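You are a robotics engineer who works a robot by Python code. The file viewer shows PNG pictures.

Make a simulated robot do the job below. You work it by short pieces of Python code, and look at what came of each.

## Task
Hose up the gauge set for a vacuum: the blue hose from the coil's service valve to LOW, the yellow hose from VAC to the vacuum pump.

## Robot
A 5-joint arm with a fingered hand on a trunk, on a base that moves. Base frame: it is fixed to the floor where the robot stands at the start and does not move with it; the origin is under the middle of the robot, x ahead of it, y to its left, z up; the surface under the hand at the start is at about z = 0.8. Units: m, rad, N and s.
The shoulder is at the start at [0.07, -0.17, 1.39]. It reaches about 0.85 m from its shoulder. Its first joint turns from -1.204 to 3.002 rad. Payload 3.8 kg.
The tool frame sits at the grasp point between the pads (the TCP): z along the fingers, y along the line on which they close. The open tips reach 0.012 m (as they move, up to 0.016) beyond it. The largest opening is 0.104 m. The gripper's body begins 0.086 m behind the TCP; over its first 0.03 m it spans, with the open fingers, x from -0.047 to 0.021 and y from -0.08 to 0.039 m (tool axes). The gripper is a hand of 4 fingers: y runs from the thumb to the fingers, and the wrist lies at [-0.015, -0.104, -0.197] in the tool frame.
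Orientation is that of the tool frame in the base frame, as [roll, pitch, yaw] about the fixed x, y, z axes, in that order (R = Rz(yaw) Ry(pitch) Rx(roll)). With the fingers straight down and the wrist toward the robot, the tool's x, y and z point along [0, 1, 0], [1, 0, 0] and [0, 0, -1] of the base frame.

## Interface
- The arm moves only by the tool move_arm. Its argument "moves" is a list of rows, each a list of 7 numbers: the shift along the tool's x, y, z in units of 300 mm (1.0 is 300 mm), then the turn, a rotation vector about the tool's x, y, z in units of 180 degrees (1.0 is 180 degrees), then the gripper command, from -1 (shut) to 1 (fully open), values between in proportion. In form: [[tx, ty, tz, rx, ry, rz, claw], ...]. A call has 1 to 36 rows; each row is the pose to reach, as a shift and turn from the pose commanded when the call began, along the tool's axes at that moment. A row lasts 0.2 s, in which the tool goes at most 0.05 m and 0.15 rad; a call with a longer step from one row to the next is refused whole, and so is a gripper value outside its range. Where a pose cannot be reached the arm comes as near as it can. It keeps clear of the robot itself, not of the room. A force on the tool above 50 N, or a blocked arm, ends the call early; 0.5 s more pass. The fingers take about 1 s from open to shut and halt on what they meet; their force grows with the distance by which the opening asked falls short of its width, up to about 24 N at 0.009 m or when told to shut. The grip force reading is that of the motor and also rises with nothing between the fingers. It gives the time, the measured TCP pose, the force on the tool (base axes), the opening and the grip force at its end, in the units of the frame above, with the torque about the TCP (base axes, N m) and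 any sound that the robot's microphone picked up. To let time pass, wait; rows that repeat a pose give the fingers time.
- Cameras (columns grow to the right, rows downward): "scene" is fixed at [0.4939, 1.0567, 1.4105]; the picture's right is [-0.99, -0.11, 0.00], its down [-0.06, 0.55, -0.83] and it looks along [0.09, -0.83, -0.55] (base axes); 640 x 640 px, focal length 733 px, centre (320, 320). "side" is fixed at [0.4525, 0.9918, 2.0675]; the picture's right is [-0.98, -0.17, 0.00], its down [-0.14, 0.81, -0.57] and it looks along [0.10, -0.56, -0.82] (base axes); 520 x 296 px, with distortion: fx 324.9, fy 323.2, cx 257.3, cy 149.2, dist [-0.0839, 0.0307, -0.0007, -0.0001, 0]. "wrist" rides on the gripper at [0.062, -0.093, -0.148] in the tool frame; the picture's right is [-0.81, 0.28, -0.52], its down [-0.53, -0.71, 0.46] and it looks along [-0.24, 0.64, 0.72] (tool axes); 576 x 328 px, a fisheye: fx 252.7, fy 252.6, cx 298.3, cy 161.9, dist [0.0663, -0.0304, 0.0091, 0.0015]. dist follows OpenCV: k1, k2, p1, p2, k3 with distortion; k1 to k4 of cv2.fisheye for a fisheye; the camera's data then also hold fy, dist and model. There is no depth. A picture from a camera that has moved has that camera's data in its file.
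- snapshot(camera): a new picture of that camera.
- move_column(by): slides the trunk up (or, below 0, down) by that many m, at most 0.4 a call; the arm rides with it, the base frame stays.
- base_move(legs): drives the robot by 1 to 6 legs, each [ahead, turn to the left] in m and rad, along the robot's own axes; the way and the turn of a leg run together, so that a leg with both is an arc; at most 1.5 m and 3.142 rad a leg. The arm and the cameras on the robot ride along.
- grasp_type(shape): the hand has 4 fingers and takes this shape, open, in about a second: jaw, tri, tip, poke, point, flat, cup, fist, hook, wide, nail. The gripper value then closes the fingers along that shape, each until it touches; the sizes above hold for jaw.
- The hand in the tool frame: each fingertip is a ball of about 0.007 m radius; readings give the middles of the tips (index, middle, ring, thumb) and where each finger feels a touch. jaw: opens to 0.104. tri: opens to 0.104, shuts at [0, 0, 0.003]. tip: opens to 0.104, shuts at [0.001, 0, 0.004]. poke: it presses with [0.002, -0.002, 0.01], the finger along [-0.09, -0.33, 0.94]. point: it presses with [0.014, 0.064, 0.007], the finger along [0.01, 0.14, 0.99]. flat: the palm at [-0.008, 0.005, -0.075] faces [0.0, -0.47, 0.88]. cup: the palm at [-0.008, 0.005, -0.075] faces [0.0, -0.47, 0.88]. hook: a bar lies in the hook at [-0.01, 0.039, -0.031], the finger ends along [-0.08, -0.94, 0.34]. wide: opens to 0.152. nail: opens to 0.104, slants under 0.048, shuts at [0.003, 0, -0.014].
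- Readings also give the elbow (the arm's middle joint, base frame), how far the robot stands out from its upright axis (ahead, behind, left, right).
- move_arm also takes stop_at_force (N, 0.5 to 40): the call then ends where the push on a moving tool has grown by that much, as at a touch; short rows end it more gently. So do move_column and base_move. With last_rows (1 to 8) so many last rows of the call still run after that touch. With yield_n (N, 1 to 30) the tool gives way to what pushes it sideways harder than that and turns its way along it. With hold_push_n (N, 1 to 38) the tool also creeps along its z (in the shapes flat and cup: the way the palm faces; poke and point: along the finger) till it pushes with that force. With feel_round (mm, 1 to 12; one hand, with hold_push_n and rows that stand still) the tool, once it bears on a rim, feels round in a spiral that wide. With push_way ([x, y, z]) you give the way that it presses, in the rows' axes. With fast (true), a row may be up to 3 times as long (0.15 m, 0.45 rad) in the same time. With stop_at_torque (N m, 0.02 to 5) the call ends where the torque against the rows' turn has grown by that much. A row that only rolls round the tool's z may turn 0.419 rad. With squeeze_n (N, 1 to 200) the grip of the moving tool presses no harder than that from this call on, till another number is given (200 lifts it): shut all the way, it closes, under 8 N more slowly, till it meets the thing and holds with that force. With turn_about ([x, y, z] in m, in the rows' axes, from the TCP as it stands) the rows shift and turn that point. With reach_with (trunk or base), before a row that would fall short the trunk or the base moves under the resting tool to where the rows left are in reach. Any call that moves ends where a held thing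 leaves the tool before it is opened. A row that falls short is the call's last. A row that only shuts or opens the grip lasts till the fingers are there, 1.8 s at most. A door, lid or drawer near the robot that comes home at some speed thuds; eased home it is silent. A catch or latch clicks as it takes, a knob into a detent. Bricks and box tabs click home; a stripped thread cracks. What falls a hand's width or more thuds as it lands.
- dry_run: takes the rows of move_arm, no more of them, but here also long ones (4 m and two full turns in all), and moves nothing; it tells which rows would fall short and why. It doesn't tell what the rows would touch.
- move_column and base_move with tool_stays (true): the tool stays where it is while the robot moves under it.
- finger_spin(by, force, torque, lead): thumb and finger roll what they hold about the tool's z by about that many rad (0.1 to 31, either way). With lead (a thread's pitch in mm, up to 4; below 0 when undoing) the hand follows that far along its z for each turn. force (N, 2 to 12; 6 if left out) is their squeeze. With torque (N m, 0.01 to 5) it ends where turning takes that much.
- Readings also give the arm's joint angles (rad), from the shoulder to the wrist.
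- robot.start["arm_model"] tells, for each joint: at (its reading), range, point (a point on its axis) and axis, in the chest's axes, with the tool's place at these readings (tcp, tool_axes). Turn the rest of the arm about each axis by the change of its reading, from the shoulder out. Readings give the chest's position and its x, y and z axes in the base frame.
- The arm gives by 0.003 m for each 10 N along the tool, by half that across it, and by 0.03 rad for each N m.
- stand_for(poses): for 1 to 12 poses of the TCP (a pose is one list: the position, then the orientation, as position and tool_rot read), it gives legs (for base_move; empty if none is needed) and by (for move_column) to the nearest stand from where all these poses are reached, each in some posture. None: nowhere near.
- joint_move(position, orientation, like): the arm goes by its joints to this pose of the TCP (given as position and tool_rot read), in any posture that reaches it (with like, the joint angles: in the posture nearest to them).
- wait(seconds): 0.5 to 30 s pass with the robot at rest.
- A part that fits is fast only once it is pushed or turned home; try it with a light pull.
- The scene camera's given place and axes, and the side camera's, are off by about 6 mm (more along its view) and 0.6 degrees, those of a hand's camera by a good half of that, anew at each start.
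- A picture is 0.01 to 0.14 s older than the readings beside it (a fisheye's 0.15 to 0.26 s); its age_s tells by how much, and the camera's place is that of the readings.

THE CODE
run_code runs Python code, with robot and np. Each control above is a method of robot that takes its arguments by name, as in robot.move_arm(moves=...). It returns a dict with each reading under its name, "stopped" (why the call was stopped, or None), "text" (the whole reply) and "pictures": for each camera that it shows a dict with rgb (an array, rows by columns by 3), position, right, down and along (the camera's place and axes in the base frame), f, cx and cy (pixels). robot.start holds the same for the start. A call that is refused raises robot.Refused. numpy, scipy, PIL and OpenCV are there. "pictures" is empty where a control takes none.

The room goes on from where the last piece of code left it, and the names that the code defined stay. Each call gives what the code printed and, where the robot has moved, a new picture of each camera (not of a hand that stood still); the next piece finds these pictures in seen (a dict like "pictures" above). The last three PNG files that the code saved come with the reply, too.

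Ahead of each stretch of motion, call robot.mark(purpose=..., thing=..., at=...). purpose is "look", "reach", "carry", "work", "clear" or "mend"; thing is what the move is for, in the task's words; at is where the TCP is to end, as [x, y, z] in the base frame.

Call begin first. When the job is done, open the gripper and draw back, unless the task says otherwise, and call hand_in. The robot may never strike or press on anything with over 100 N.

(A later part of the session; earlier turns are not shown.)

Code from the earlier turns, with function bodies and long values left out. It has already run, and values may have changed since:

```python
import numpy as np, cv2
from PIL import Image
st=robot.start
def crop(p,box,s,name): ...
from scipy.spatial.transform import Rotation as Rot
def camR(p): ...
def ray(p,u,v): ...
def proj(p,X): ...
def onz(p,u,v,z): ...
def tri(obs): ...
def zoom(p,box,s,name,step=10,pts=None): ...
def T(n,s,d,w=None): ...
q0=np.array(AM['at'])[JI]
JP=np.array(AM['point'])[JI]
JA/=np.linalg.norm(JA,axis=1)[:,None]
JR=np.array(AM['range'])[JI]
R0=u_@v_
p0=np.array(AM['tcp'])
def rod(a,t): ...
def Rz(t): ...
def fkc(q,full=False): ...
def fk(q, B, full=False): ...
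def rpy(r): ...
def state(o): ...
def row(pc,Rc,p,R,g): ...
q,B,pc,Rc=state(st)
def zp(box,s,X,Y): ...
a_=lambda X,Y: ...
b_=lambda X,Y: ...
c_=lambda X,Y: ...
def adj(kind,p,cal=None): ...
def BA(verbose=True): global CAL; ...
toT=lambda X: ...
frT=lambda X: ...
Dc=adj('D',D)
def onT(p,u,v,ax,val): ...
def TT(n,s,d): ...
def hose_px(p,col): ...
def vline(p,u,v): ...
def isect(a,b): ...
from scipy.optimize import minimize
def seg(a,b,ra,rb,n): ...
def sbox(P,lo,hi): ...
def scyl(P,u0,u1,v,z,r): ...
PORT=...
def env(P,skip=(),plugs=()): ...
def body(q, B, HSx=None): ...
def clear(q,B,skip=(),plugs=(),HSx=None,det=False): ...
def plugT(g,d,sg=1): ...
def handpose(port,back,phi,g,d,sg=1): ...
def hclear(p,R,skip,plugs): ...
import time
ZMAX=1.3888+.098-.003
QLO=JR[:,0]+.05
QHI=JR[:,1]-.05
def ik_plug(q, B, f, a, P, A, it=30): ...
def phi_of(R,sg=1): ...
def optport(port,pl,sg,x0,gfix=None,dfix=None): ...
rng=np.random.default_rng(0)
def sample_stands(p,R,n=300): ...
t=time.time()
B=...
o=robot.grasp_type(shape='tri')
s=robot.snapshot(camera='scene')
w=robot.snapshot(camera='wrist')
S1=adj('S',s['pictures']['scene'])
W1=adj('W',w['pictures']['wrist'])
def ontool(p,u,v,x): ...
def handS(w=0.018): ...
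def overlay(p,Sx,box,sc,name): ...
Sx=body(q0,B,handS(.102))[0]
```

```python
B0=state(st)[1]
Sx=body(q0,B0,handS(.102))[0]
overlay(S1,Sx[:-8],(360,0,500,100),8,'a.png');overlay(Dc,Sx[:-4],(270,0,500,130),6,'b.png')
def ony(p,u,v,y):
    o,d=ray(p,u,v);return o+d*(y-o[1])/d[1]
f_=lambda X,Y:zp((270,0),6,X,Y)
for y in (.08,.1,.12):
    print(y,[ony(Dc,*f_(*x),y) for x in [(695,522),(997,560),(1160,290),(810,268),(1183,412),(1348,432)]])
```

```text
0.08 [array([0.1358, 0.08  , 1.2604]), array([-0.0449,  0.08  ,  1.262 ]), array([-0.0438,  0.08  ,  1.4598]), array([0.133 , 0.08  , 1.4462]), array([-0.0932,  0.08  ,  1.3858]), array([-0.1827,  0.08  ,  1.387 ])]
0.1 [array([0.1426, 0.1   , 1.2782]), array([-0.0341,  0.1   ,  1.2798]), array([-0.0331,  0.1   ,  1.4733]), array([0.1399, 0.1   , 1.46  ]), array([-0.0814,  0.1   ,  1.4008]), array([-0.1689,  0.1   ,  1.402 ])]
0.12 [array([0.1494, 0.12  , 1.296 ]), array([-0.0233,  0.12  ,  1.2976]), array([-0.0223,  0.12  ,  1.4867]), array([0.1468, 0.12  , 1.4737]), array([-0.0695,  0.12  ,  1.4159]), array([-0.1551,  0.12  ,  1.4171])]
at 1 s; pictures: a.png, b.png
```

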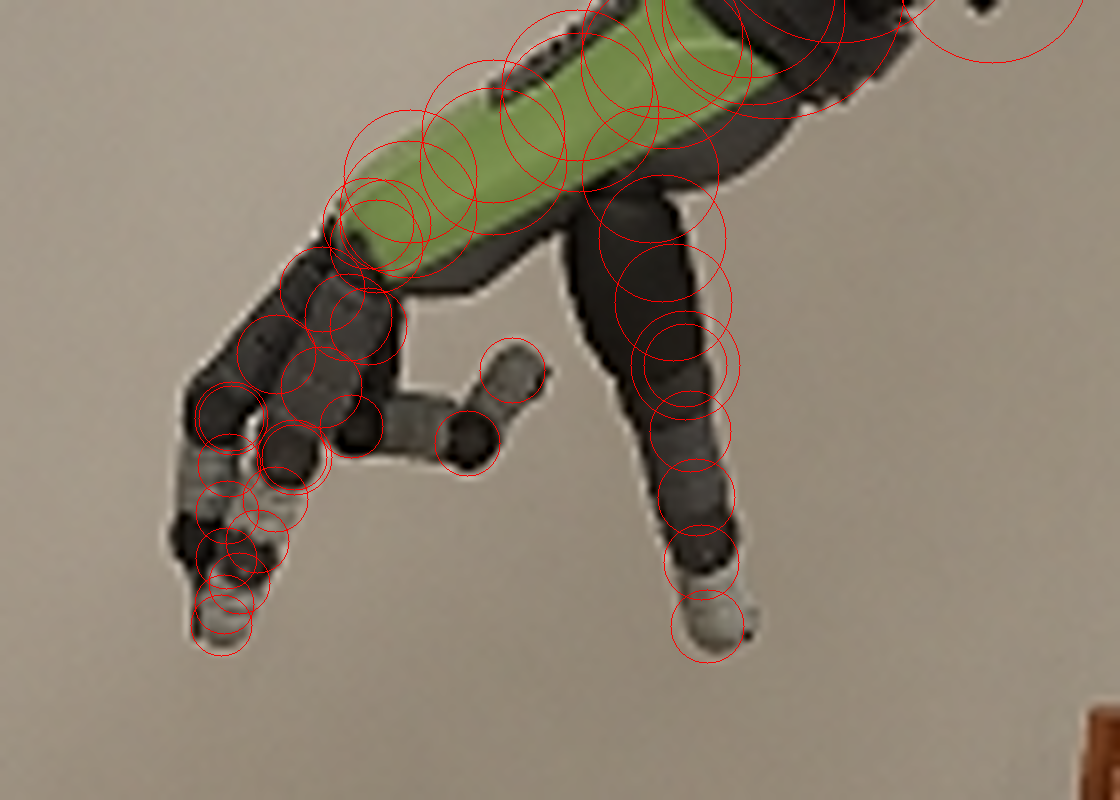

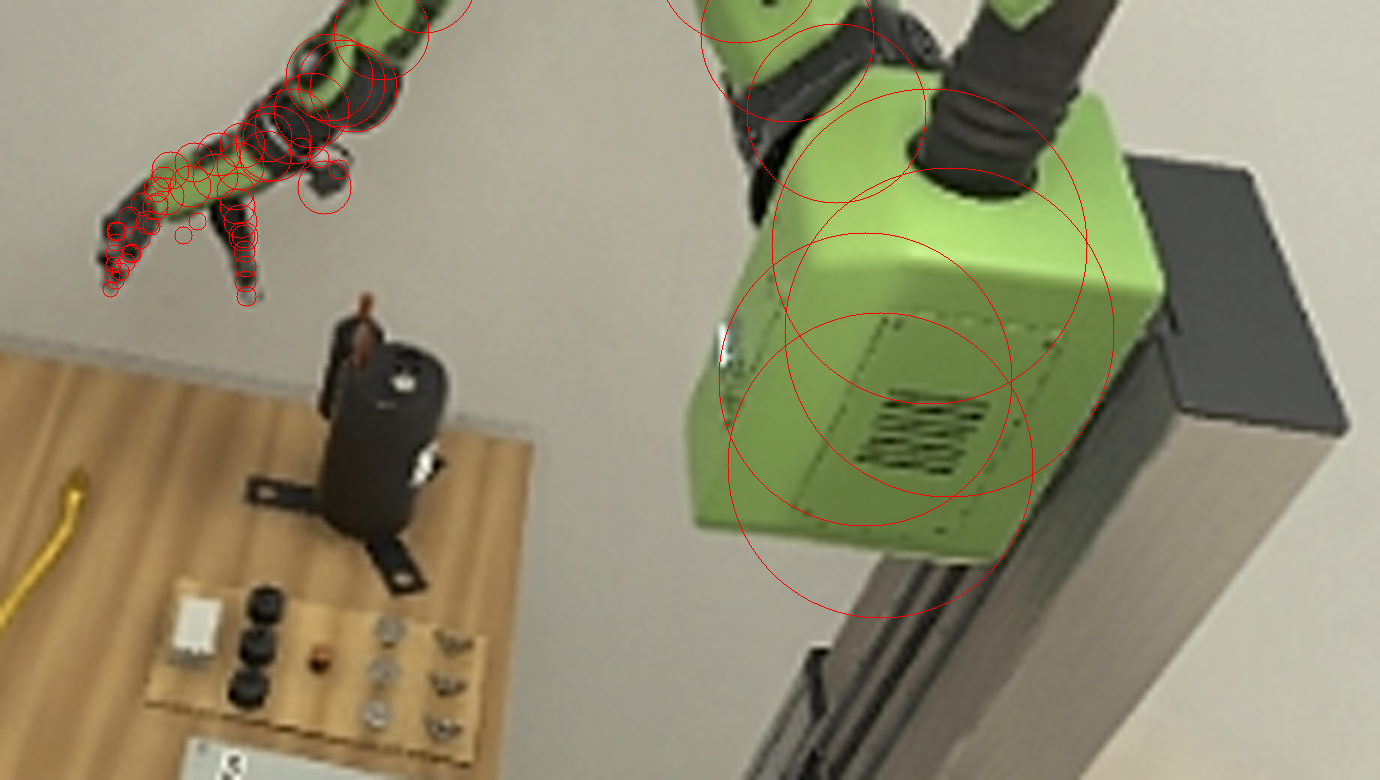

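```python
def handS(w=0.018):
    h=w/2+.007
    ip=[.011,.016+.5*h,-.037];mp=[-.012,.028+.6*h,-.04];tm=[0,-.012-.52*h,-.054]
    L=[seg([.0095,h,.003],ip,.007,.008,5),seg(ip,[.012,.03,-.083],.009,.011,4),
       seg([-.009,h,.003],mp,.007,.008,5),seg(mp,[-.012,.03,-.083],.009,.011,4),
       seg([0,-h,.002],tm,.008,.010,5),seg(tm,[0,-.028,-.09],.013,.016,4),
       seg([-.035,.025,-.08],[-.033,.03,-.033],.011,.008,3),seg([-.028,.002,-.032],[-.025,-.0075,-.05],.008,.008,2),
       seg([.006,.02,-.09],[.0,-.055,-.13],.016,.021,5),seg([-.031,.02,-.09],[-.027,-.055,-.13],.016,.02,5),
       seg([-.015,-.06,-.138],[-.015,-.085,-.171],.031,.031,3),
       [[.065,-.101,-.157,.021]],seg([.02,-.08,-.16],[.06,-.11,-.17],.008,.008,3)]
    return np.vstack(L)
HS=handS()
CH=np.array([[x,y,z,.05] for x in (.01,.11) for y in(-.06,.06) for z in (-.08,.04)]+[[x,y,-.6,.04] for x in(-.085,-.14) for y in(-.1,.1)])
def brod(a,t):
    K=np.array([[0,-a[2],a[1]],[a[2],0,-a[0]],[-a[1],a[0],0.]]);return np.eye(3)+np.sin(t)[:,None,None]*K+(1-np.cos(t))[:,None,None]*(K@K)
def bfk(Q,BB):
    R=brod([0,0,1],BB[:,3]);t=BB[:,:3].copy();pts=[];axs=[]
    for i in range(5):
        pts.append(R@JP[i]+t);axs.append(R@JA[i]);Ri=brod(JA[i],Q[:,i]-q0[i]);ti=JP[i]-Ri@JP[i]
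        t=np.einsum('nij,nj->ni',R,ti)+t;R=R@Ri
    return R@p0+t,R@R0,np.stack(pts,1),np.stack(axs,1)
def bbody(Q,BB,H):
    p,R,pts,axs=bfk(Q,BB);Rb=brod([0,0,1],BB[:,3]);t7=np.linspace(0,1,7)[None,:,None];t6=np.linspace(0,1,6)[None,:,None]
    c=np.einsum('nij,kj->nki',Rb,CH[:,:3])+BB[:,None,:3];c[:,8:,2]=.78
    P=np.concatenate([np.einsum('nij,kj->nki',R,H[:,:3])+p[:,None],pts[:,3:4]+axs[:,3:4]*np.array([-.015,0,.015])[None,:,None],pts[:,3:4]*(1-t7)+pts[:,2:3]*t7,pts[:,2:3]*(1-t6)+pts[:,1:2]*t6,c],1)
    return P,np.r_[H[:,3],[.034]*3,np.linspace(.034,.046,7),np.linspace(.05,.055,6),CH[:,3]]
def body(q,B,HSx=None):
    P,r=bbody(np.array([q]),np.array([B]),HS if HSx is None else HSx);p,R=fk(q,B);return np.c_[P[0],r],p,R
def bclear(Q,BB,H,skip=(),plugs=(),sl=slice(None)):
    P,r=bbody(Q,BB,H);P=P[:,sl];r=r[sl];E=env(P.reshape(-1,3),skip,plugs)
    return (np.min(list(E.values()),axis=0).reshape(len(Q),-1)-r).min(1)
SEEDS=np.array([[-.9,2.1,1.6,0,0],[-.5,1.3,1.6,0,0],[.5,.2,.8,-1,0],[-.2,.6,1.8,-1,0]])
def bik6(p,R,stands,it=22):
    n=len(stands);Q=np.repeat(SEEDS,n,0);BB=np.tile(np.c_[stands[:,:2],np.full(n,1.3),stands[:,2]],(len(SEEDS),1));idx=np.tile(np.arange(n),len(SEEDS))
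    h=R@R0.T@JA[4]
    for k in range(it):
        pp,RR,pts,axs=bfk(Q,BB)
        wp=p+R@R0.T@(JP[3]-p0)
        e=np.c_[wp-pts[:,3],.2*(h-axs[:,4])]
        J=np.zeros((len(Q),6,5));J[:,:3,:3]=np.cross(axs[:,:3],pts[:,3:4]-pts[:,:3]).transpose(0,2,1);J[:,3:,:4]=.2*np.cross(axs[:,:4],axs[:,4:5]).transpose(0,2,1);J[:,2,4]=1
        d=np.linalg.solve(J.transpose(0,2,1)@J+1e-4*np.eye(5),np.einsum('nij,ni->nj',J,e)[...,None])[...,0]
        d*=np.minimum(1,.5/np.abs(d).max(1))[:,None]
        Q[:,:4]=np.clip(Q[:,:4]+d[:,:4],QLO[:4],QHI[:4]);BB[:,2]=np.clip(BB[:,2]+d[:,4],.95,ZMAX)
    ok=np.abs(e).max(1)<1.5e-3;Q=Q[ok];BB=BB[ok];idx=idx[ok]
    if len(Q)==0: return Q,BB,idx
    pp,RR,pts,axs=bfk(Q,BB);Q[:,4]+=Rot.from_matrix(R@RR.transpose(0,2,1)).as_rotvec()@h;Q[:,4]=(Q[:,4]+np.pi)%(2*np.pi)-np.pi
    ok=np.abs(Q[:,4])<2.93
    return Q[ok],BB[ok],idx[ok]
def pickpose(face,az,rho,g,d,sg):
    f,a=plugT(g,d,sg);R=np.array([[sg,0,0],[0,-sg,0],[0,0,-1.]])
    R=Rot.align_vectors([[1,0,0]],[R@a])[0].as_matrix()@R;R=Rz(az)@rod([1,0,0],rho)@R
    return np.array(face)-R@f,R
US=np.arange(-.25,.16,.05);VS=np.arange(-.1,1.11,.05);TS=np.arange(-.4,1.81,.2)
STN=np.array([[u,v,t] for u in US for v in VS for t in TS])
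def stmap(poses,skip,plugs,w=.018,armonly=False):
    best=np.full(len(STN),-1.);info=[None]*len(STN);H=handS(w)
    for tag,(p,R) in poses:
        Q,BB,idx=bik6(p,R,STN)
        if not len(Q):continue
        c=bclear(Q,BB,H,skip,plugs,slice(len(H),None))
        Ph=H[:,:3]@R.T+p;ch=(np.min(list(env(Ph,skip+('table',),plugs).values()),axis=0)-H[:,3]).min()
        c=np.minimum(c,ch)+1e-3*np.minimum(c,.05)
        for k in range(len(Q)):
            if c[k]>best[idx[k]]: best[idx[k]]=c[k];info[idx[k]]=(tag,np.round(Q[k],2),round(BB[k,2],3))
    return best,info
r_=np.radians
for port,pl in (('LOW',()),('VAC',('LOW','pump')),('pump',('LOW',))):
  for sg in (1,-1):
    print(port,sg)
    for phi in range(-20,101,10):
        best=sorted(((min(hclear(*handpose(port,b,r_(phi),r_(g),d,sg),(port,),pl) for b in (0,.018)),g,d) for g in (-20,-15,-10,-5,0,3,6,10) for d in (.015,.02)),reverse=True)
        if best[0][0][0]>0.002: print('  ',phi,best[:3])
t=time.time();M={}
M['pickA']=stmap([((g,rho),pickpose([.701,.6074,.81],r_(90),r_(rho),r_(g),.018,1)) for g in (0,) for rho in (0,-5,-10)],(),(),.03);print(time.time()-t,(M['pickA'][0]>0).sum(),M['pickA'][0].max())
```

```text
LOW 1
   -10 [((0.0046, 'handle'), 3, 0.02), ((0.0046, 'handle'), 3, 0.015), ((0.0015, 'handle'), 6, 0.02)]
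   0 [((0.0078, 'board'), 3, 0.015), ((0.0072, 'g2'), 6, 0.02), ((0.0029, 'board'), 3, 0.02)]
   10 [((0.008, 'g1'), 3, 0.015), ((0.0072, 'g2'), 6, 0.02), ((0.0066, 'board'), 3, 0.02)]
   20 [((0.0072, 'pVAC'), 3, 0.02), ((0.0065, 'pVAC'), 6, 0.02), ((0.0053, 'pVAC'), 0, 0.015)]
   30 [((0.0032, 'pVAC'), 3, 0.02), ((0.0028, 'board'), 0, 0.02), ((0.002, 'pVAC'), 6, 0.02)]
LOW -1
   20 [((0.0067, 'g2'), -10, 0.02), ((0.0034, 'board'), -15, 0.015), ((0.0023, 'board'), -15, 0.02)]
   30 [((0.0109, 'gus'), -20, 0.02), ((0.0099, 'g2'), -15, 0.02), ((0.0088, 'g2'), -20, 0.015)]
   40 [((0.0116, 'gus'), -20, 0.02), ((0.0099, 'g2'), -15, 0.02), ((0.0088, 'g2'), -20, 0.015)]
   50 [((0.0118, 'gus'), -20, 0.02), ((0.0099, 'g2'), -15, 0.02), ((0.0088, 'g2'), -20, 0.015)]
   60 [((0.0075, 'pVAC'), -20, 0.02), ((0.0064, 'pVAC'), -20, 0.015), ((0.0063, 'pVAC'), -15, 0.02)]
VAC 1
   -20 [((0.0058, 'pLOW'), 3, 0.02), ((0.0058, 'pLOW'), 3, 0.015), ((0.0058, 'pLOW'), 0, 0.02)]
   -10 [((0.0078, 'g2'), 3, 0.015), ((0.0064, 'g2'), 6, 0.02), ((0.0059, 'board'), 3, 0.02)]
   0 [((0.0078, 'board'), 3, 0.015), ((0.0065, 'g2'), 6, 0.02), ((0.0029, 'board'), 3, 0.02)]
   10 [((0.008, 'g1'), 6, 0.02), ((0.008, 'g1'), 3, 0.015), ((0.0066, 'board'), 3, 0.02)]
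   20 [((0.0067, 'pHIGH'), 3, 0.02), ((0.006, 'pHIGH'), 6, 0.02), ((0.0048, 'pHIGH'), 0, 0.015)]
   30 [((0.003, 'pHIGH'), 3, 0.02), ((0.0028, 'board'), 0, 0.02), ((0.0017, 'pHIGH'), 6, 0.02)]
   60 [((0.0035, 'pHIGH'), -5, 0.02), ((-0.0, 'pHIGH'), 0, 0.02), ((-0.0001, 'board'), -10, 0.015)]
   70 [((0.011, 'board'), -20, 0.02), ((0.0098, 'pHIGH'), -15, 0.02), ((0.0076, 'pHIGH'), -20, 0.015)]
   80 [((0.0141, 'pHIGH'), -20, 0.02), ((0.0115, 'pHIGH'), -15, 0.02), ((0.0095, 'pHIGH'), -20, 0.015)]
   90 [((0.0174, 'foot'), -20, 0.02), ((0.0152, 'pHIGH'), -15, 0.02), ((0.0135, 'pHIGH'), -20, 0.015)]
   100 [((0.0096, 'foot'), -15, 0.015), ((0.0092, 'foot'), -15, 0.02), ((0.0091, 'foot'), -10, 0.02)]
VAC -1
   10 [((0.0107, 'pLOW'), -20, 0.02), ((0.0103, 'g2'), -15, 0.02), ((0.0089, 'g2'), -20, 0.015)]
   20 [((0.011, 'pLOW'), -20, 0.02), ((0.0107, 'g2'), -15, 0.02), ((0.0094, 'g2'), -20, 0.015)]
   30 [((0.0125, 'mani'), -15, 0.02), ((0.012, 'pLOW'), -20, 0.02), ((0.0112, 'mani'), -20, 0.015)]
   40 [((0.0137, 'pLOW'), -20, 0.02), ((0.0119, 'g1'), -15, 0.02), ((0.0102, 'g1'), -20, 0.015)]
   50 [((0.0139, 'g1'), -20, 0.02), ((0.0104, 'g1'), -15, 0.02), ((0.009, 'g1'), -20, 0.015)]
   60 [((0.0073, 'pHIGH'), -20, 0.02), ((0.0062, 'pHIGH'), -20, 0.015), ((0.0061, 'pHIGH'), -15, 0.02)]
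pump 1
   0 [((0.0061, 'pumpb'), 6, 0.015), ((0.0058, 'board'), 6, 0.02), ((0.0056, 'pumpb'), 10, 0.02)]
   10 [((0.0094, 'board'), 6, 0.02), ((0.0066, 'pumpb'), 6, 0.015), ((0.0065, 'pumpb'), 10, 0.02)]
   20 [((0.0131, 'board'), 6, 0.02), ((0.0113, 'pumpb'), 10, 0.02), ((0.0096, 'pumpb'), 6, 0.015)]
   30 [((0.014, 'board'), 6, 0.02), ((0.0116, 'g2'), 10, 0.02), ((0.0113, 'pumpb'), 6, 0.015)]
   40 [((0.0115, 'board'), 6, 0.02), ((0.0107, 'g2'), 6, 0.015), ((0.0088, 'g2'), 10, 0.02)]
   50 [((0.0091, 'mani'), 6, 0.015), ((0.0073, 'board'), 6, 0.02), ((0.0062, 'g2'), 10, 0.02)]
pump -1
   40 [((0.0038, 'pumpb'), -10, 0.02), ((0.0024, 'pumpb'), -15, 0.015), ((0.0003, 'pumpb'), -5, 0.02)]
   50 [((0.0026, 'gus'), -10, 0.02), ((-0.0002, 'pumpb'), -5, 0.02), ((-0.0012, 'pumpb'), -10, 0.015)]
3.752539873123169 0 -0.0002845636481359688
at 1 s; pictures: none, as the robot has not moved
```

```python
t=time.time()
M['pickB']=stmap([((g,rho),pickpose([.694,.068,.81],r_(-90),r_(rho),r_(g),.018,-1)) for g in (-13,) for rho in (0,5,10)],(),(),.03)
M['valveM']=stmap([((g,phi),handpose('valve',.009,r_(phi),r_(g),.018,-1)) for g in (-13,) for phi in (0,15,30,45)],('valve',),())
M['pickA2']=stmap([((g,rho),pickpose([.5,-.12,.81],r_(-90),r_(rho),r_(g),.018,-1)) for g in (-15,) for rho in (-6,0,6)],(),(),.03)
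M['LOWM']=stmap([((g,phi),handpose('LOW',.009,r_(phi),r_(g),.02,-1)) for g in (-15,) for phi in (30,40,50)],('LOW',),('valve',))
M['pickD']=stmap([((g,rho),pickpose([.567,-.337,.81],r_(-90),r_(rho),r_(g),.018,-1)) for g in (-15,) for rho in (-6,0,6)],(),(),.03)
M['pickC']=stmap([((g,rho),pickpose([.567,.203,.81],r_(90),r_(rho),r_(g),.018,1)) for g in (5,) for rho in (-6,0,6)],(),(),.03)
M['VACM']=stmap([((g,phi),handpose('VAC',.009,r_(phi),r_(g),.02,-1)) for g in (-15,) for phi in (20,30,40,50)],('VAC',),('LOW','valve'))
M['flip']=stmap([((g,rho),pickpose([.48,.08,.81],r_(-90),r_(rho),r_(g),.018,1)) for g in (6,) for rho in (-6,0,6)],(),(),.03)
M['pumpP']=stmap([((g,phi),handpose('pump',.009,r_(phi),r_(g),.018,1)) for g in (7,) for phi in (20,30,40,50,55)],('pump',),('LOW','VAC'))
print(time.time()-t)
import matplotlib; matplotlib.use('Agg'); import matplotlib.pyplot as plt
def showmaps(keys,name):
    fig,ax=plt.subplots(len(keys),len(TS),figsize=(16,2.0*len(keys)))
    for i,k in enumerate(keys):
        b=M[k][0].reshape(len(US),len(VS),len(TS))
        up=np.array([(x is not None and x[1][1]>1.57) for x in M[k][1]]).reshape(b.shape)
        for j in range(len(TS)):
            img=np.zeros((len(VS),len(US),3));c=np.clip(b[:,:,j].T/.012,0,1)
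            img[...,1]=c*~up[:,:,j].T;img[...,0]=c*up[:,:,j].T;img[...,2]=.35*(b[:,:,j].T>-1)
            a=ax[i,j];a.imshow(img,origin='lower',extent=(US[0]-.025,US[-1]+.025,VS[0]-.025,VS[-1]+.025),aspect='auto');a.set_title(f'{k} {TS[j]:.1f}',fontsize=7);a.tick_params(labelsize=5)
    plt.tight_layout(pad=.2);plt.savefig(name,dpi=90);plt.close()
try: showmaps(['pickB','valveM','pickA2','LOWM','pickD','pickC','VACM','flip','pumpP'],'a.png')
except Exception as e: print(e)
```

```text
code16:43: RuntimeWarning: divide by zero encountered in divide
  d*=np.minimum(1,.5/np.abs(d).max(1))[:,None]
50.3795108795166
Traceback (most recent call last):
  File "code17", line 13, in <module>
    import matplotlib; matplotlib.use('Agg'); import matplotlib.pyplot as plt
    ^^^^^^^^^^^^^^^^^
ModuleNotFoundError: No module named 'matplotlib'
at 1 s; pictures: none, as the robot has not moved
```

```python
def showmaps(keys,name):
    cw,chh=12,6;Wd=len(US)*cw+14;Hh=len(VS)*chh+20
    im=np.full((Hh*len(keys),Wd*len(TS)+30,3),255,np.uint8)
    for i,k in enumerate(keys):
        b=M[k][0].reshape(len(US),len(VS),len(TS))
        up=np.array([(x is not None and x[1][1]>1.57) for x in M[k][1]]).reshape(b.shape)
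        for j in range(len(TS)):
            img=np.zeros((len(VS),len(US),3));c=np.clip(b[:,:,j].T/.012,0,1)
            img[...,1]=c*~up[:,:,j].T;img[...,0]=c*up[:,:,j].T;img[...,2]=.45*(b[:,:,j].T>-1)
            im[i*Hh+16:i*Hh+16+len(VS)*chh,30+j*Wd:30+j*Wd+len(US)*cw]=cv2.resize((img[::-1]*255).astype(np.uint8),None,fx=cw,fy=chh,interpolation=0)
            cv2.putText(im,f'{k} {TS[j]:.1f}',(30+j*Wd,i*Hh+13),0,.4,(0,0,0),1)
        for v in (0,.25,.5,.75,1.): cv2.putText(im,str(v),(0,i*Hh+16+int((VS[-1]-v)/.05*chh)+7),0,.35,(0,0,0),1)
    Image.fromarray(im).save(name)
showmaps(['pickB','valveM','pickA2','LOWM','pickD','pickC','VACM','flip','pumpP'],'a.png')
for k in M: print(k,round(M[k][0].max(),4),(M[k][0]>.004).sum())
```

```text
pickA -0.0003 0
pickB 0.0112 328
valveM 0.019 676
pickA2 0.0133 550
LOWM 0.019 450
pickD 0.0527 214
pickC 0.0465 631
VACM 0.0144 552
flip 0.0447 40
pumpP 0.0217 82
at 1 s; pictures: a.png
```

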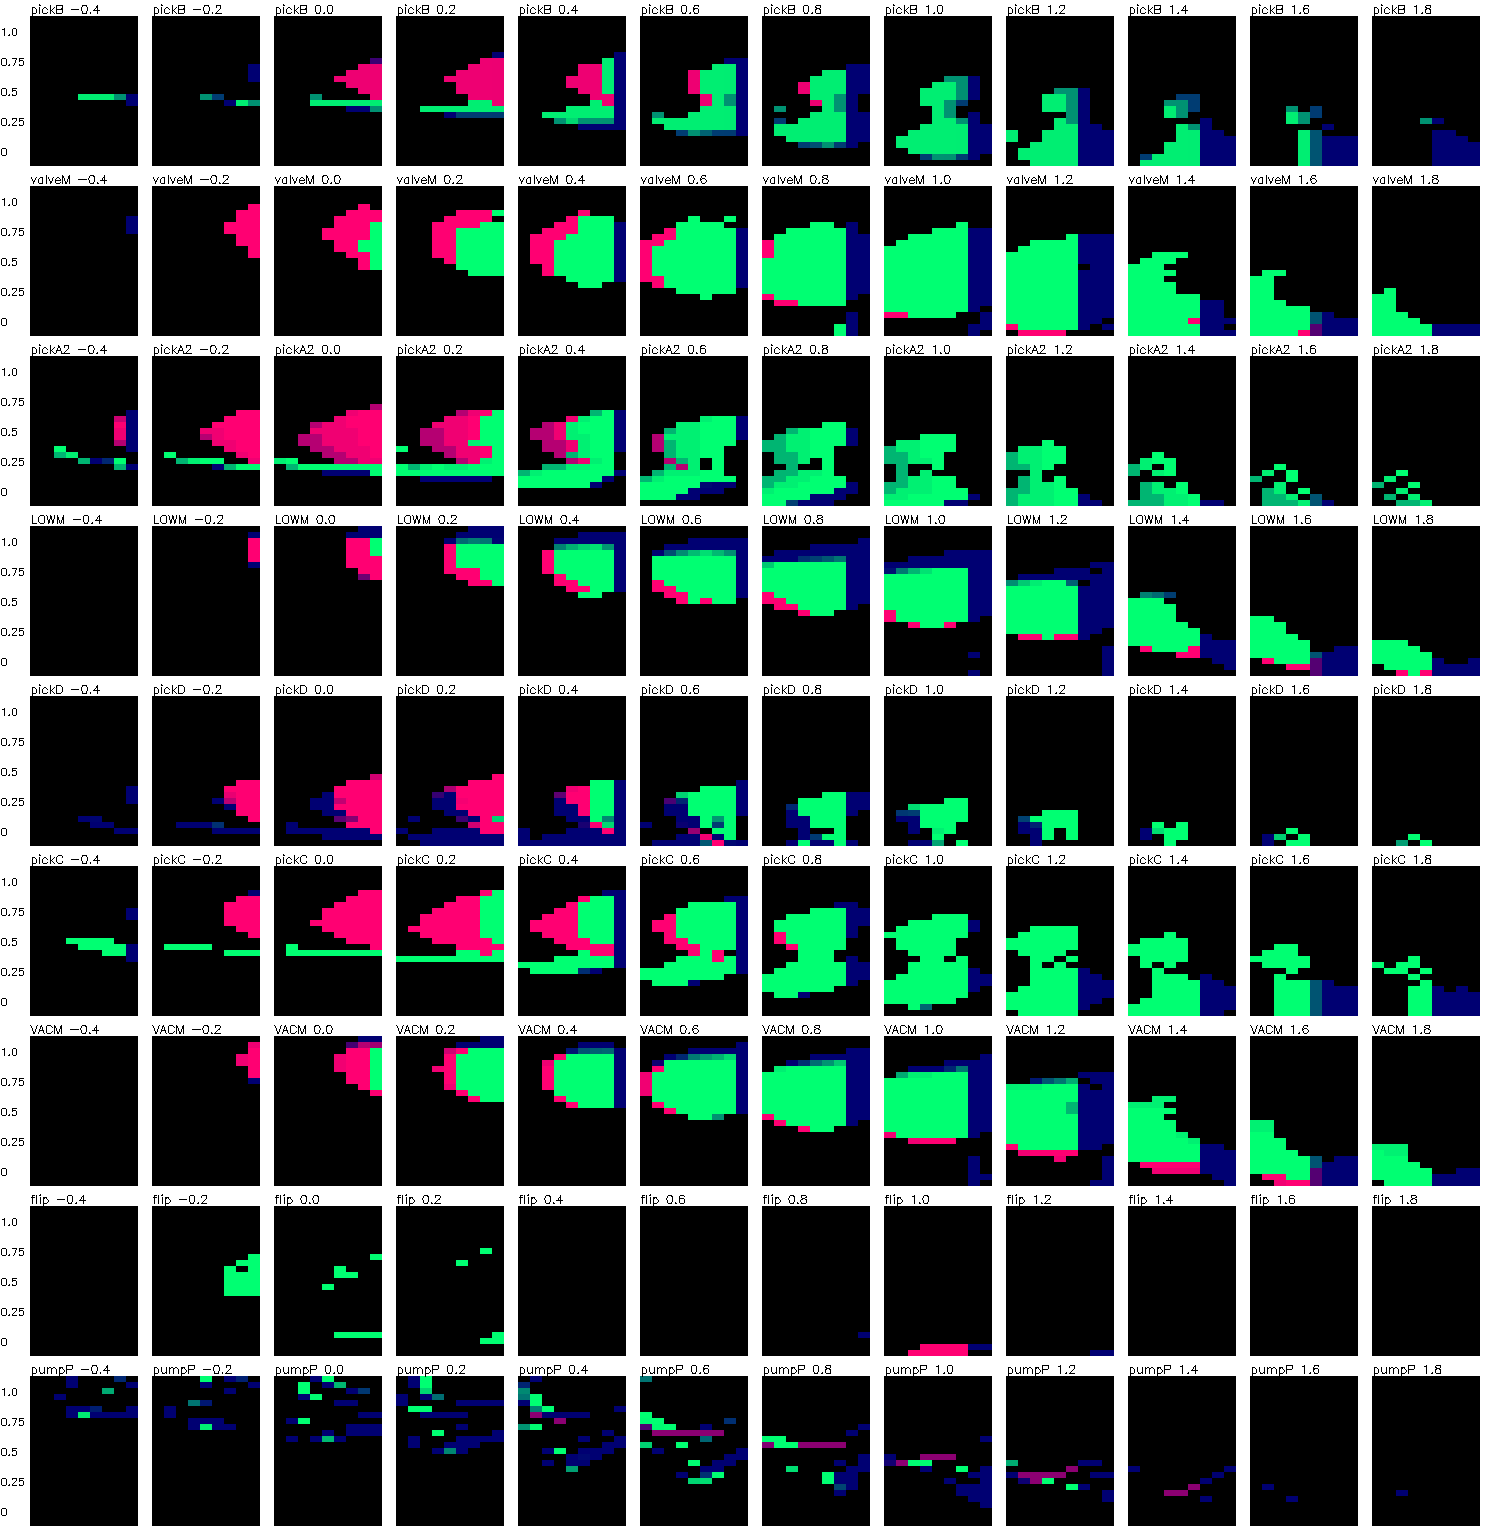

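```python
def sweep(stand,posef,angles,skip,plugs,w=.018):
    H=handS(w)
    for a in angles:
        p,R=posef(r_(a));Q,BB,idx=bik6(p,R,np.array([stand]),40);seen_=[]
        for q,B in zip(Q,BB):
            if any(np.abs(q-x).max()<.05 for x in seen_):continue
            seen_.append(q);print('   ',a,np.round(q,2),round(B[2],3),clear(q,B,skip+('table',),plugs,H,True)[:2])
for stand in ([-.04,.28,1.2],):
    print('pickB');sweep(stand,lambda a:pickpose([.694,.068,.81],r_(-90),a,r_(-13),.018,-1),(-5,0,5,10),(),(),.03)
    print('valve');sweep(stand,lambda a:handpose('valve',.009,a,r_(-13),.018,-1),(-10,0,10,20,30,40),('valve',),())
    print('pickA2');sweep(stand,lambda a:pickpose([.5,-.12,.81],r_(-90),a,r_(-15),.018,-1),(-10,-5,0,5,10),(),(),.03)
    print('LOW');sweep(stand,lambda a:handpose('LOW',.009,a,r_(-15),.02,-1),(25,30,40,50),('LOW',),('valve',))
    print('pickC');sweep(stand,lambda a:pickpose([.567,.203,.81],r_(90),a,r_(6),.018,1),(-10,-5,0,5,10),(),(),.03)
    print('pump');sweep(stand,lambda a:handpose('pump',.009,a,r_(7),.018,1),(20,30,40,45,50,55,60),('pump',),('LOW',))
```

```text
pickB
valve
    -10 [-1.06  1.27  1.87 -0.3   0.81] 1.396 [(0.0178, 'vbody', 30), (0.058, 'cplate', 9)]
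    0 [-0.93  1.01  1.68 -0.05  0.58] 1.43 [(0.018, 'vbody', 30), (0.0606, 'cplate', 9)]
    10 [-0.82  0.83  1.46  0.24  0.44] 1.458 [(0.0179, 'vbody', 30), (0.0602, 'cplate', 18)]
    20 [-0.71  0.72  1.22  0.55  0.38] 1.473 [(0.0176, 'vbody', 30), (0.0578, 'cplate', 18)]
    30 [-0.61  0.65  0.98  0.87  0.35] 1.475 [(0.0177, 'vbody', 30), (0.0556, 'cplate', 18)]
    40 [-0.49  0.6   0.72  1.18  0.36] 1.465 [(0.0194, 'vbody', 30), (0.0338, 'studs', 45)]
pickA2
    -10 [-0.95  0.77  0.73  0.03  1.69] 1.421 [(0.0135, 'tray', 18), (0.0878, 'studs', 45)]
LOW
    25 [-0.5   1.27  2.12 -0.42  0.94] 1.201 [(0.0147, 'board', 45), (0.0189, 'g2', 29)]
    30 [-0.46  1.02  2.   -0.27  0.72] 1.24 [(0.0189, 'g2', 29), (0.0215, 'mani', 30)]
    40 [-0.39  0.71  1.69  0.12  0.46] 1.311 [(0.0189, 'g2', 29), (0.0215, 'mani', 30)]
    50 [-0.3   0.56  1.39  0.5   0.36] 1.35 [(0.0159, 'pVAC', 30), (0.0189, 'g2', 29)]
pickC
    0 [-0.8   0.92  1.4  -0.67  1.83] 1.405 [(0.0445, 'coil', 33), (0.0574, 'cplate', 1)]
pump
    60 [-0.92  2.48  1.79  0.17 -1.05] 1.166 [(-0.0007, 'pLOW', 17), (0.0178, 'g2', 36)]
at 1 s; pictures: none, as the robot has not moved
```

```python
def bik5(BB,f,a,P,A,seed,it=18):
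    Q=np.tile(np.array(seed,float),(len(BB),1))
    for k in range(it):
        p,R,pts,axs=bfk(Q,BB);x=p+R@f;d=R@a
        e=np.c_[P-x,.2*(A-d)]
        J=np.concatenate([np.cross(axs,x[:,None]-pts),.2*np.cross(axs,d[:,None])],2).transpose(0,2,1)
        dq=np.linalg.solve(J.transpose(0,2,1)@J+2e-5*np.eye(5),np.einsum('nij,ni->nj',J,e)[...,None])[...,0]
        dq*=np.minimum(1,.4/(np.abs(dq).max(1)+1e-9))[:,None];Q=np.clip(Q+dq,QLO,QHI)
    ok=np.abs(e).max(1)<5e-4
    sv=np.linalg.svd(J,compute_uv=False)[:,-1]
    side=np.cross([0,0,1.],A);roll=np.degrees(np.arctan2(R[:,:,2]@side,-R[:,2,2]))
    return Q,ok,roll,sv
U2=np.arange(-.2,.06,.025);V2=np.arange(.0,.61,.025);T2=np.arange(.6,1.51,.1);Z2=np.arange(1.15,ZMAX,.03)
G=np.array([[u,v,z,t] for u in U2 for v in V2 for t in T2 for z in Z2]);shp=(len(U2),len(V2),len(T2),len(Z2))
colok=(G[:,0]-.05*np.cos(G[:,3])+.14*np.sin(G[:,3]))<.148-.04
EU=np.array([1.,0,0]);EV=np.array([0,1.,0])
TK={'pickB':(plugT(r_(-12),.018,-1),[.694,.068,.81],-EV,[-.8,.9,1.2,-.4,1.8],(0,11)),
'valve':(plugT(r_(-12),.018,-1),PORT['valve']-[.009,0,0],EU,[-.8,.9,1.5,.2,.5],(-5,38)),
'pickA2':(plugT(r_(-15),.02,-1),[.5,-.12,.81],-EV,[-.9,.9,1.2,-.2,1.8],(-8,8)),
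'LOW':(plugT(r_(-15),.02,-1),PORT['LOW']-[.009,0,0],EU,[-.4,.9,1.7,.1,.5],(29,50)),
'pickC':(plugT(r_(6),.018,1),[.567,.203,.81],EV,[-.8,.9,1.4,-.6,1.8],(-8,8))}
RS={};t=time.time()
for k,((f,a),P,A,seed,rg) in TK.items():
    Q,ok,roll,sv=bik5(G,f,a,np.array(P),A,seed);RS[k]=(Q,ok&colok&(roll>rg[0])&(roll<rg[1])&(Q[:,2]>.4),roll,sv);print(k,RS[k][1].sum())
print(time.time()-t)
sc={k:np.where(v[1],v[3],0).reshape(shp) for k,v in RS.items()}
tot=np.min([sc[k].max(3) for k in ('pickB','valve','pickA2','LOW')],0)
for i in np.argsort(-tot.ravel())[:14]:
    iu,iv,it_=np.unravel_index(i,tot.shape);print(np.round([U2[iu],V2[iv],T2[it_]],3),round(tot[iu,iv,it_],3),{k:(np.round(Z2[sc[k][iu,iv,it_]>0][[0,-1]],2).tolist() if sc[k][iu,iv,it_].max()>0 else None) for k in sc})
```

```text
pickB 2404
valve 2058
pickA2 5118
LOW 1142
pickC 7239
15.820152997970581
[-0.05   0.075  1.4  ] 0.067 {'pickB': [1.39, 1.42], 'valve': [1.36, 1.48], 'pickA2': [1.42, 1.48], 'LOW': [1.15, 1.27], 'pickC': [1.36, 1.48]}
[-0.05  0.2   1.2 ] 0.055 {'pickB': [1.36, 1.42], 'valve': [1.36, 1.42], 'pickA2': [1.48, 1.48], 'LOW': [1.15, 1.18], 'pickC': [1.33, 1.48]}
[-0.075  0.15   1.3  ] 0.051 {'pickB': [1.39, 1.39], 'valve': [1.36, 1.45], 'pickA2': [1.42, 1.48], 'LOW': [1.15, 1.24], 'pickC': [1.36, 1.48]}
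[-0.05  0.3   1.1 ] 0.05 {'pickB': [1.3, 1.39], 'valve': [1.39, 1.42], 'pickA2': [1.42, 1.42], 'LOW': [1.15, 1.24], 'pickC': [1.33, 1.48]}
[-0.075  0.2    1.2  ] 0.048 {'pickB': [1.39, 1.39], 'valve': [1.36, 1.42], 'pickA2': [1.42, 1.48], 'LOW': [1.15, 1.15], 'pickC': [1.36, 1.48]}
[-0.075  0.175  1.3  ] 0.047 {'pickB': [1.39, 1.39], 'valve': [1.39, 1.45], 'pickA2': [1.42, 1.48], 'LOW': [1.15, 1.3], 'pickC': [1.36, 1.48]}
[-0.05   0.275  1.1  ] 0.047 {'pickB': [1.36, 1.39], 'valve': [1.39, 1.42], 'pickA2': [1.42, 1.45], 'LOW': [1.15, 1.21], 'pickC': [1.33, 1.48]}
[-0.075  0.15   1.4  ] 0.046 {'pickB': [1.39, 1.39], 'valve': [1.39, 1.48], 'pickA2': [1.45, 1.48], 'LOW': [1.18, 1.36], 'pickC': [1.39, 1.48]}
[-0.025  0.35   1.   ] 0.043 {'pickB': [1.3, 1.39], 'valve': [1.39, 1.39], 'pickA2': [1.42, 1.42], 'LOW': [1.18, 1.21], 'pickC': [1.36, 1.48]}
[-0.05  0.05  1.5 ] 0.043 {'pickB': [1.42, 1.42], 'valve': [1.36, 1.48], 'pickA2': [1.45, 1.48], 'LOW': [1.15, 1.36], 'pickC': [1.39, 1.48]}
[-0.075  0.2    1.3  ] 0.042 {'pickB': [1.39, 1.39], 'valve': [1.39, 1.45], 'pickA2': [1.45, 1.45], 'LOW': [1.18, 1.33], 'pickC': [1.36, 1.48]}
[-0.075  0.225  1.2  ] 0.042 {'pickB': [1.39, 1.39], 'valve': [1.39, 1.42], 'pickA2': [1.42, 1.45], 'LOW': [1.15, 1.24], 'pickC': [1.33, 1.48]}
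[-0.05   0.025  1.5  ] 0.041 {'pickB': [1.42, 1.42], 'valve': [1.36, 1.48], 'pickA2': [1.42, 1.48], 'LOW': [1.15, 1.33], 'pickC': [1.39, 1.48]}
[-0.075  0.175  1.4  ] 0.041 {'pickB': [1.39, 1.39], 'valve': [1.42, 1.48], 'pickA2': [1.45, 1.45], 'LOW': [1.27, 1.39], 'pickC': [1.36, 1.48]}
at 1 s; pictures: none, as the robot has not moved
```

```python
def look5(k,BB,P=None,skip=(),plugs=(),w=.018,fa=None):
    (f,a),P0_,A,seed,rg=TK[k]
    if fa is not None: f,a=fa
    BB=np.array(BB,float)
    Q,ok,roll,sv=bik5(BB,f,a,np.array(P0_ if P is None else P),A,seed,30)
    for i in range(len(BB)):
        if ok[i]: print('  ',k,np.round(BB[i],3),np.round(Q[i],2),'roll %.1f sv %.3f'%(roll[i],sv[i]),clear(Q[i],BB[i],skip+('table',),plugs,handS(w),True)[:2])
        else: print('  ',k,np.round(BB[i],3),'--')
for stand in ([-.07,-.06,1.5],[-.06,-.05,1.57],[-.06,0.,1.5],[-.05,.06,1.42]):
    BB=[[stand[0],stand[1],z,stand[2]] for z in (1.389,1.41,1.43)]
    look5('pickB',BB,w=.03);look5('valve',BB,skip=('valve',));look5('pickA2',BB,w=.03)
    look5('LOW',[[stand[0]+s*np.cos(stand[2]),stand[1]+s*np.sin(stand[2]),1.40,stand[2]] for s in (.1,.2,.3)],skip=('LOW',),plugs=('valve',))
```

```text
pickB [-0.07  -0.06   1.389  1.5  ] [-0.01  0.84  0.55 -0.66  1.41] roll 10.1 sv 0.032 [(0.0112, 'wall', 14), (0.0582, 'coil', 45)]
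   pickB [-0.07 -0.06  1.41  1.5 ] --
   pickB [-0.07 -0.06  1.43  1.5 ] --
   valve [-0.07  -0.06   1.389  1.5  ] [-0.37  0.82  1.36  0.07  0.65] roll 25.2 sv 0.055 [(0.0167, 'vbody', 30), (0.0567, 'cplate', 18)]
   valve [-0.07 -0.06  1.41  1.5 ] [-0.32  0.75  1.24  0.18  0.59] roll 27.6 sv 0.045 [(0.0168, 'vbody', 30), (0.0562, 'cplate', 18)]
   valve [-0.07 -0.06  1.43  1.5 ] [-0.26  0.68  1.09  0.32  0.52] roll 30.4 sv 0.034 [(0.017, 'vbody', 30), (0.0556, 'cplate', 18)]
   pickA2 [-0.07  -0.06   1.389  1.5  ] [-1.04  0.9   1.58 -0.98  2.11] roll 2.3 sv 0.078 [(0.0102, 'tray', 20), (0.0626, 'studs', 45)]
   pickA2 [-0.07 -0.06  1.41  1.5 ] [-0.96  0.84  1.49 -0.92  2.02] roll 1.0 sv 0.088 [(0.0108, 'tray', 20), (0.0652, 'studs', 45)]
   pickA2 [-0.07 -0.06  1.43  1.5 ] [-0.89  0.78  1.39 -0.87  1.94] roll -0.2 sv 0.096 [(0.0114, 'tray', 20), (0.0676, 'studs', 45)]
   LOW [-0.063  0.04   1.4    1.5  ] --
   LOW [-0.056  0.139  1.4    1.5  ] [-0.15  0.64  1.18  0.15  0.44] roll 32.3 sv 0.043 [(0.0189, 'g2', 29), (0.0215, 'mani', 30)]
   LOW [-0.049  0.239  1.4    1.5  ] [-0.48  0.84  1.54 -0.17  0.63] roll 16.2 sv 0.071 [(-0.0031, 'board', 45), (0.0192, 'g2', 29)]
   pickB [-0.06  -0.05   1.389  1.57 ] [-0.24  0.86  0.69 -0.7   1.63] roll 12.8 sv 0.047 [(0.0137, 'wall', 14), (0.0582, 'coil', 45)]
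   pickB [-0.06 -0.05  1.41  1.57] [-0.05  0.82  0.41 -0.54  1.48] roll 9.8 sv 0.019 [(0.011, 'wall', 14), (0.0582, 'coil', 45)]
   pickB [-0.06 -0.05  1.43  1.57] --
   valve [-0.06  -0.05   1.389  1.57 ] [-0.52  0.94  1.48 -0.12  0.81] roll 15.6 sv 0.073 [(0.017, 'vbody', 30), (0.0589, 'cplate', 18)]
   valve [-0.06 -0.05  1.41  1.57] [-0.46  0.86  1.39 -0.04  0.72] roll 17.5 sv 0.065 [(0.017, 'vbody', 30), (0.0584, 'cplate', 18)]
   valve [-0.06 -0.05  1.43  1.57] [-0.41  0.79  1.28  0.05  0.65] roll 19.4 sv 0.056 [(0.0169, 'vbody', 30), (0.058, 'cplate', 18)]
   pickA2 [-0.06  -0.05   1.389  1.57 ] --
   pickA2 [-0.06 -0.05  1.41  1.57] [-1.05  0.82  1.48 -0.87  2.11] roll -0.3 sv 0.084 [(0.0114, 'tray', 20), (0.0678, 'studs', 45)]
   pickA2 [-0.06 -0.05  1.43  1.57] [-0.98  0.76  1.39 -0.82  2.04] roll -1.3 sv 0.093 [(0.0119, 'tray', 20), (0.0698, 'studs', 45)]
   LOW [-0.06  0.05  1.4   1.57] [0.15 0.56 0.72 0.46 0.37] roll 41.2 sv 0.017 [(0.0189, 'g2', 29), (0.0213, 'pVAC', 30)]
   LOW [-0.06  0.15  1.4   1.57] [-0.27  0.76  1.29 -0.03  0.57] roll 23.8 sv 0.060 [(0.0123, 'board', 45), (0.0189, 'g2', 29)]
   LOW [-0.06  0.25  1.4   1.57] [-0.61  0.97  1.56 -0.24  0.8 ] roll 9.1 sv 0.082 [(-0.0185, 'board', 45), (0.0193, 'mani', 29)]
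   pickB [-0.06   0.     1.389  1.5  ] [-0.32  0.87  0.78 -0.69  1.64] roll 12.3 sv 0.055 [(0.0132, 'wall', 14), (0.0582, 'coil', 45)]
   pickB [-0.06  0.    1.41  1.5 ] [-0.18  0.83  0.58 -0.57  1.53] roll 10.0 sv 0.037 [(0.0111, 'wall', 14), (0.0582, 'coil', 45)]
   pickB [-0.06  0.    1.43  1.5 ] --
   valve [-0.06   0.     1.389  1.5  ] [-0.59  0.97  1.56 -0.13  0.79] roll 13.8 sv 0.072 [(0.0171, 'vbody', 29), (0.0593, 'cplate', 18)]
   valve [-0.06  0.    1.41  1.5 ] [-0.53  0.88  1.47 -0.04  0.7 ] roll 16.2 sv 0.064 [(0.017, 'vbody', 30), (0.0587, 'cplate', 18)]
   valve [-0.06  0.    1.43  1.5 ] [-0.48  0.8   1.36  0.06  0.63] roll 18.5 sv 0.055 [(0.0169, 'vbody', 30), (0.0582, 'cplate', 18)]
   pickA2 [-0.06   0.     1.389  1.5  ] --
   pickA2 [-0.06  0.    1.41  1.5 ] [-1.09  0.84  1.44 -0.76  2.08] roll -3.1 sv 0.084 [(0.0128, 'tray', 20), (0.0734, 'studs', 45)]
   pickA2 [-0.06  0.    1.43  1.5 ] [-1.01  0.78  1.35 -0.71  2.  ] roll -3.6 sv 0.093 [(0.0131, 'tray', 20), (0.0745, 'studs', 45)]
   LOW [-0.053  0.1    1.4    1.5  ] [0.   0.56 0.98 0.33 0.37] roll 39.2 sv 0.029 [(0.0189, 'g2', 29), (0.0215, 'mani', 30)]
   LOW [-0.046  0.199  1.4    1.5  ] [-0.36  0.75  1.44 -0.09  0.54] roll 22.0 sv 0.062 [(0.0089, 'board', 45), (0.0189, 'g2', 29)]
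   LOW [-0.039  0.299  1.4    1.5  ] [-0.67  0.96  1.7  -0.32  0.74] roll 6.7 sv 0.082 [(-0.0234, 'board', 45), (0.0189, 'mani', 29)]
   pickB [-0.05   0.06   1.389  1.42 ] [-0.43  0.89  0.91 -0.68  1.67] roll 11.3 sv 0.066 [(0.0123, 'wall', 14), (0.0582, 'coil', 45)]
   pickB [-0.05  0.06  1.41  1.42] [-0.31  0.84  0.75 -0.59  1.57] roll 9.4 sv 0.055 [(0.0106, 'wall', 14), (0.0582, 'coil', 45)]
   pickB [-0.05  0.06  1.43  1.42] [-0.16  0.8   0.52 -0.47  1.45] roll 7.5 sv 0.033 [(0.009, 'wall', 14), (0.0582, 'coil', 45)]
   valve [-0.05   0.06   1.389  1.42 ] [-0.68  1.    1.68 -0.17  0.77] roll 10.7 sv 0.073 [(0.0171, 'vbody', 29), (0.06, 'cplate', 18)]
   valve [-0.05  0.06  1.41  1.42] [-0.63  0.89  1.58 -0.07  0.67] roll 13.8 sv 0.064 [(0.0171, 'vbody', 29), (0.0593, 'cplate', 18)]
   valve [-0.05  0.06  1.43  1.42] [-0.57  0.81  1.47  0.04  0.59] roll 16.7 sv 0.054 [(0.017, 'vbody', 30), (0.0586, 'cplate', 18)]
   pickA2 [-0.05   0.06   1.389  1.42 ] --
   pickA2 [-0.05  0.06  1.41  1.42] --
   pickA2 [-0.05  0.06  1.43  1.42] [-1.05  0.79  1.31 -0.59  1.95] roll -6.7 sv 0.092 [(0.0133, 'tray', 18), (0.0808, 'studs', 45)]
   LOW [-0.035  0.159  1.4    1.42 ] [-0.14  0.54  1.21  0.25  0.34] roll 37.8 sv 0.034 [(0.0189, 'g2', 29), (0.0215, 'mani', 30)]
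   LOW [-0.02   0.258  1.4    1.42 ] [-0.46  0.73  1.62 -0.17  0.48] roll 19.8 sv 0.063 [(0.0043, 'board', 45), (0.019, 'g2', 29)]
   LOW [-0.005  0.357  1.4    1.42 ] [-0.74  0.92  1.85 -0.42  0.64] roll 3.8 sv 0.077 [(-0.0205, 'board', 45), (0.0186, 'mani', 29)]
at 1 s; pictures: none, as the robot has not moved
```

```python
TK['pickB']=(plugT(r_(-7),.018,-1),[.694,.068,.81],-EV,[-.6,.9,1.,-.5,1.7],(0,6))
TK['valve']=(plugT(r_(-7),.018,-1),PORT['valve']-[.009,0,0],EU,[-.8,.9,1.5,.2,.5],(8,38))
U2=np.arange(-.15,.06,.025);V2=np.arange(-.05,.41,.025);T2=np.arange(.9,1.58,.05);Z2=np.arange(1.33,ZMAX,.02)
G=np.array([[u,v,z,t] for u in U2 for v in V2 for t in T2 for z in Z2]);shp=(len(U2),len(V2),len(T2),len(Z2))
colok=(G[:,0]-.05*np.cos(G[:,3])+.14*np.sin(G[:,3]))<.148-.035
for k in TK:
    (f,a),P,A,seed,rg=TK[k]
    Q,ok,roll,sv=bik5(G,f,a,np.array(P),A,seed);RS[k]=(Q,ok&colok&(roll>rg[0])&(roll<rg[1])&(Q[:,2]>.35)&(Q[:,0]>-1.05),roll,sv)
sc={k:np.where(v[1],v[3],0) for k,v in RS.items()}
tot=np.minimum(sc['pickB'],sc['valve'])
for i in np.argsort(-tot)[:25]:
    print(np.round(G[i],3),{k:(round(RS[k][2][i],1),round(sc[k][i],3)) for k in sc if sc[k][i]>0})
```

```text
[-0.    0.2   1.39  1.2 ] {'pickB': (np.float64(5.9), np.float64(0.082)), 'valve': (np.float64(10.3), np.float64(0.051)), 'pickC': (np.float64(0.0), np.float64(0.091))}
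[-0.025  0.2    1.43   1.3  ] {'pickB': (np.float64(5.8), np.float64(0.048)), 'valve': (np.float64(8.7), np.float64(0.048)), 'pickC': (np.float64(0.5), np.float64(0.103))}
[-0.     0.225  1.41   1.2  ] {'pickB': (np.float64(4.9), np.float64(0.076)), 'valve': (np.float64(10.4), np.float64(0.044)), 'pickC': (np.float64(1.4), np.float64(0.096))}
[-0.     0.225  1.39   1.15 ] {'pickB': (np.float64(5.9), np.float64(0.082)), 'valve': (np.float64(11.7), np.float64(0.043)), 'pickC': (np.float64(0.4), np.float64(0.09))}
[-0.025  0.075  1.45   1.45 ] {'pickB': (np.float64(5.9), np.float64(0.039)), 'valve': (np.float64(17.6), np.float64(0.046)), 'pickC': (np.float64(-0.4), np.float64(0.106))}
[-0.025  0.225  1.43   1.25 ] {'pickB': (np.float64(5.9), np.float64(0.044)), 'valve': (np.float64(10.9), np.float64(0.039)), 'pickC': (np.float64(0.9), np.float64(0.103))}
[-0.025  0.1    1.45   1.4  ] {'pickB': (np.float64(5.6), np.float64(0.04)), 'valve': (np.float64(20.2), np.float64(0.038)), 'pickC': (np.float64(0.3), np.float64(0.108))}
[-0.025  0.1    1.45   1.45 ] {'pickB': (np.float64(5.7), np.float64(0.036)), 'valve': (np.float64(13.1), np.float64(0.051)), 'pickC': (np.float64(-0.3), np.float64(0.107))}
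[-0.025  0.125  1.45   1.4  ] {'pickB': (np.float64(5.5), np.float64(0.036)), 'valve': (np.float64(15.1), np.float64(0.044)), 'pickC': (np.float64(0.3), np.float64(0.108))}
[-0.    0.25  1.41  1.15] {'pickB': (np.float64(5.1), np.float64(0.073)), 'valve': (np.float64(12.7), np.float64(0.034)), 'pickC': (np.float64(1.7), np.float64(0.097))}
[-0.    0.2   1.41  1.2 ] {'pickB': (np.float64(5.4), np.float64(0.079)), 'valve': (np.float64(17.9), np.float64(0.034)), 'pickC': (np.float64(1.1), np.float64(0.098))}
[-0.    0.25  1.43  1.2 ] {'pickB': (np.float64(4.3), np.float64(0.059)), 'valve': (np.float64(11.8), np.float64(0.034)), 'pickC': (np.float64(2.7), np.float64(0.102))}
[-0.025  0.15   1.45   1.35 ] {'pickB': (np.float64(5.4), np.float64(0.034)), 'valve': (np.float64(18.0), np.float64(0.035)), 'pickC': (np.float64(0.8), np.float64(0.108))}
[-0.025  0.025  1.45   1.45 ] {'pickB': (np.float64(5.9), np.float64(0.039)), 'valve': (np.float64(27.6), np.float64(0.033)), 'pickA2': (np.float64(-7.5), np.float64(0.099)), 'pickC': (np.float64(0.1), np.float64(0.102))}
[-0.025  0.075  1.45   1.4  ] {'pickB': (np.float64(5.7), np.float64(0.042)), 'valve': (np.float64(25.8), np.float64(0.031)), 'pickC': (np.float64(0.4), np.float64(0.107))}
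[-0.025  0.125  1.45   1.45 ] {'pickB': (np.float64(5.5), np.float64(0.03)), 'valve': (np.float64(8.9), np.float64(0.056)), 'pickC': (np.float64(-0.1), np.float64(0.106))}
[-0.025  0.125  1.45   1.35 ] {'pickB': (np.float64(5.5), np.float64(0.04)), 'valve': (np.float64(24.0), np.float64(0.028)), 'pickC': (np.float64(0.8), np.float64(0.109))}
[-0.025 -0.025  1.45   1.5  ] {'pickB': (np.float64(5.9), np.float64(0.028)), 'valve': (np.float64(29.6), np.float64(0.032)), 'pickA2': (np.float64(-5.6), np.float64(0.1)), 'pickC': (np.float64(0.0), np.float64(0.094))}
[-0.025  0.15   1.45   1.4  ] {'pickB': (np.float64(5.3), np.float64(0.027)), 'valve': (np.float64(10.4), np.float64(0.049)), 'pickC': (np.float64(0.5), np.float64(0.105))}
[-0.025  0.     1.45   1.45 ] {'pickB': (np.float64(5.6), np.float64(0.035)), 'valve': (np.float64(33.6), np.float64(0.024)), 'pickA2': (np.float64(-6.5), np.float64(0.101)), 'pickC': (np.float64(0.7), np.float64(0.098))}
[-0.025  0.175  1.45   1.3  ] {'pickB': (np.float64(5.5), np.float64(0.03)), 'valve': (np.float64(22.5), np.float64(0.024)), 'pickC': (np.float64(1.2), np.float64(0.107))}
[-0.     0.225  1.43   1.2  ] {'pickB': (np.float64(4.5), np.float64(0.066)), 'valve': (np.float64(19.9), np.float64(0.023)), 'pickC': (np.float64(2.4), np.float64(0.103))}
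[-0.025  0.175  1.45   1.35 ] {'pickB': (np.float64(5.4), np.float64(0.023)), 'valve': (np.float64(12.6), np.float64(0.042)), 'pickC': (np.float64(1.1), np.float64(0.104))}
[-0.025  0.05   1.45   1.4  ] {'pickB': (np.float64(5.6), np.float64(0.042)), 'valve': (np.float64(32.2), np.float64(0.022)), 'pickC': (np.float64(0.8), np.float64(0.104))}
[-0.     0.175  1.41   1.2  ] {'pickB': (np.float64(5.7), np.float64(0.082)), 'valve': (np.float64(27.6), np.float64(0.021)), 'pickC': (np.float64(1.1), np.float64(0.1))}
at 1 s; pictures: none, as the robot has not moved
```

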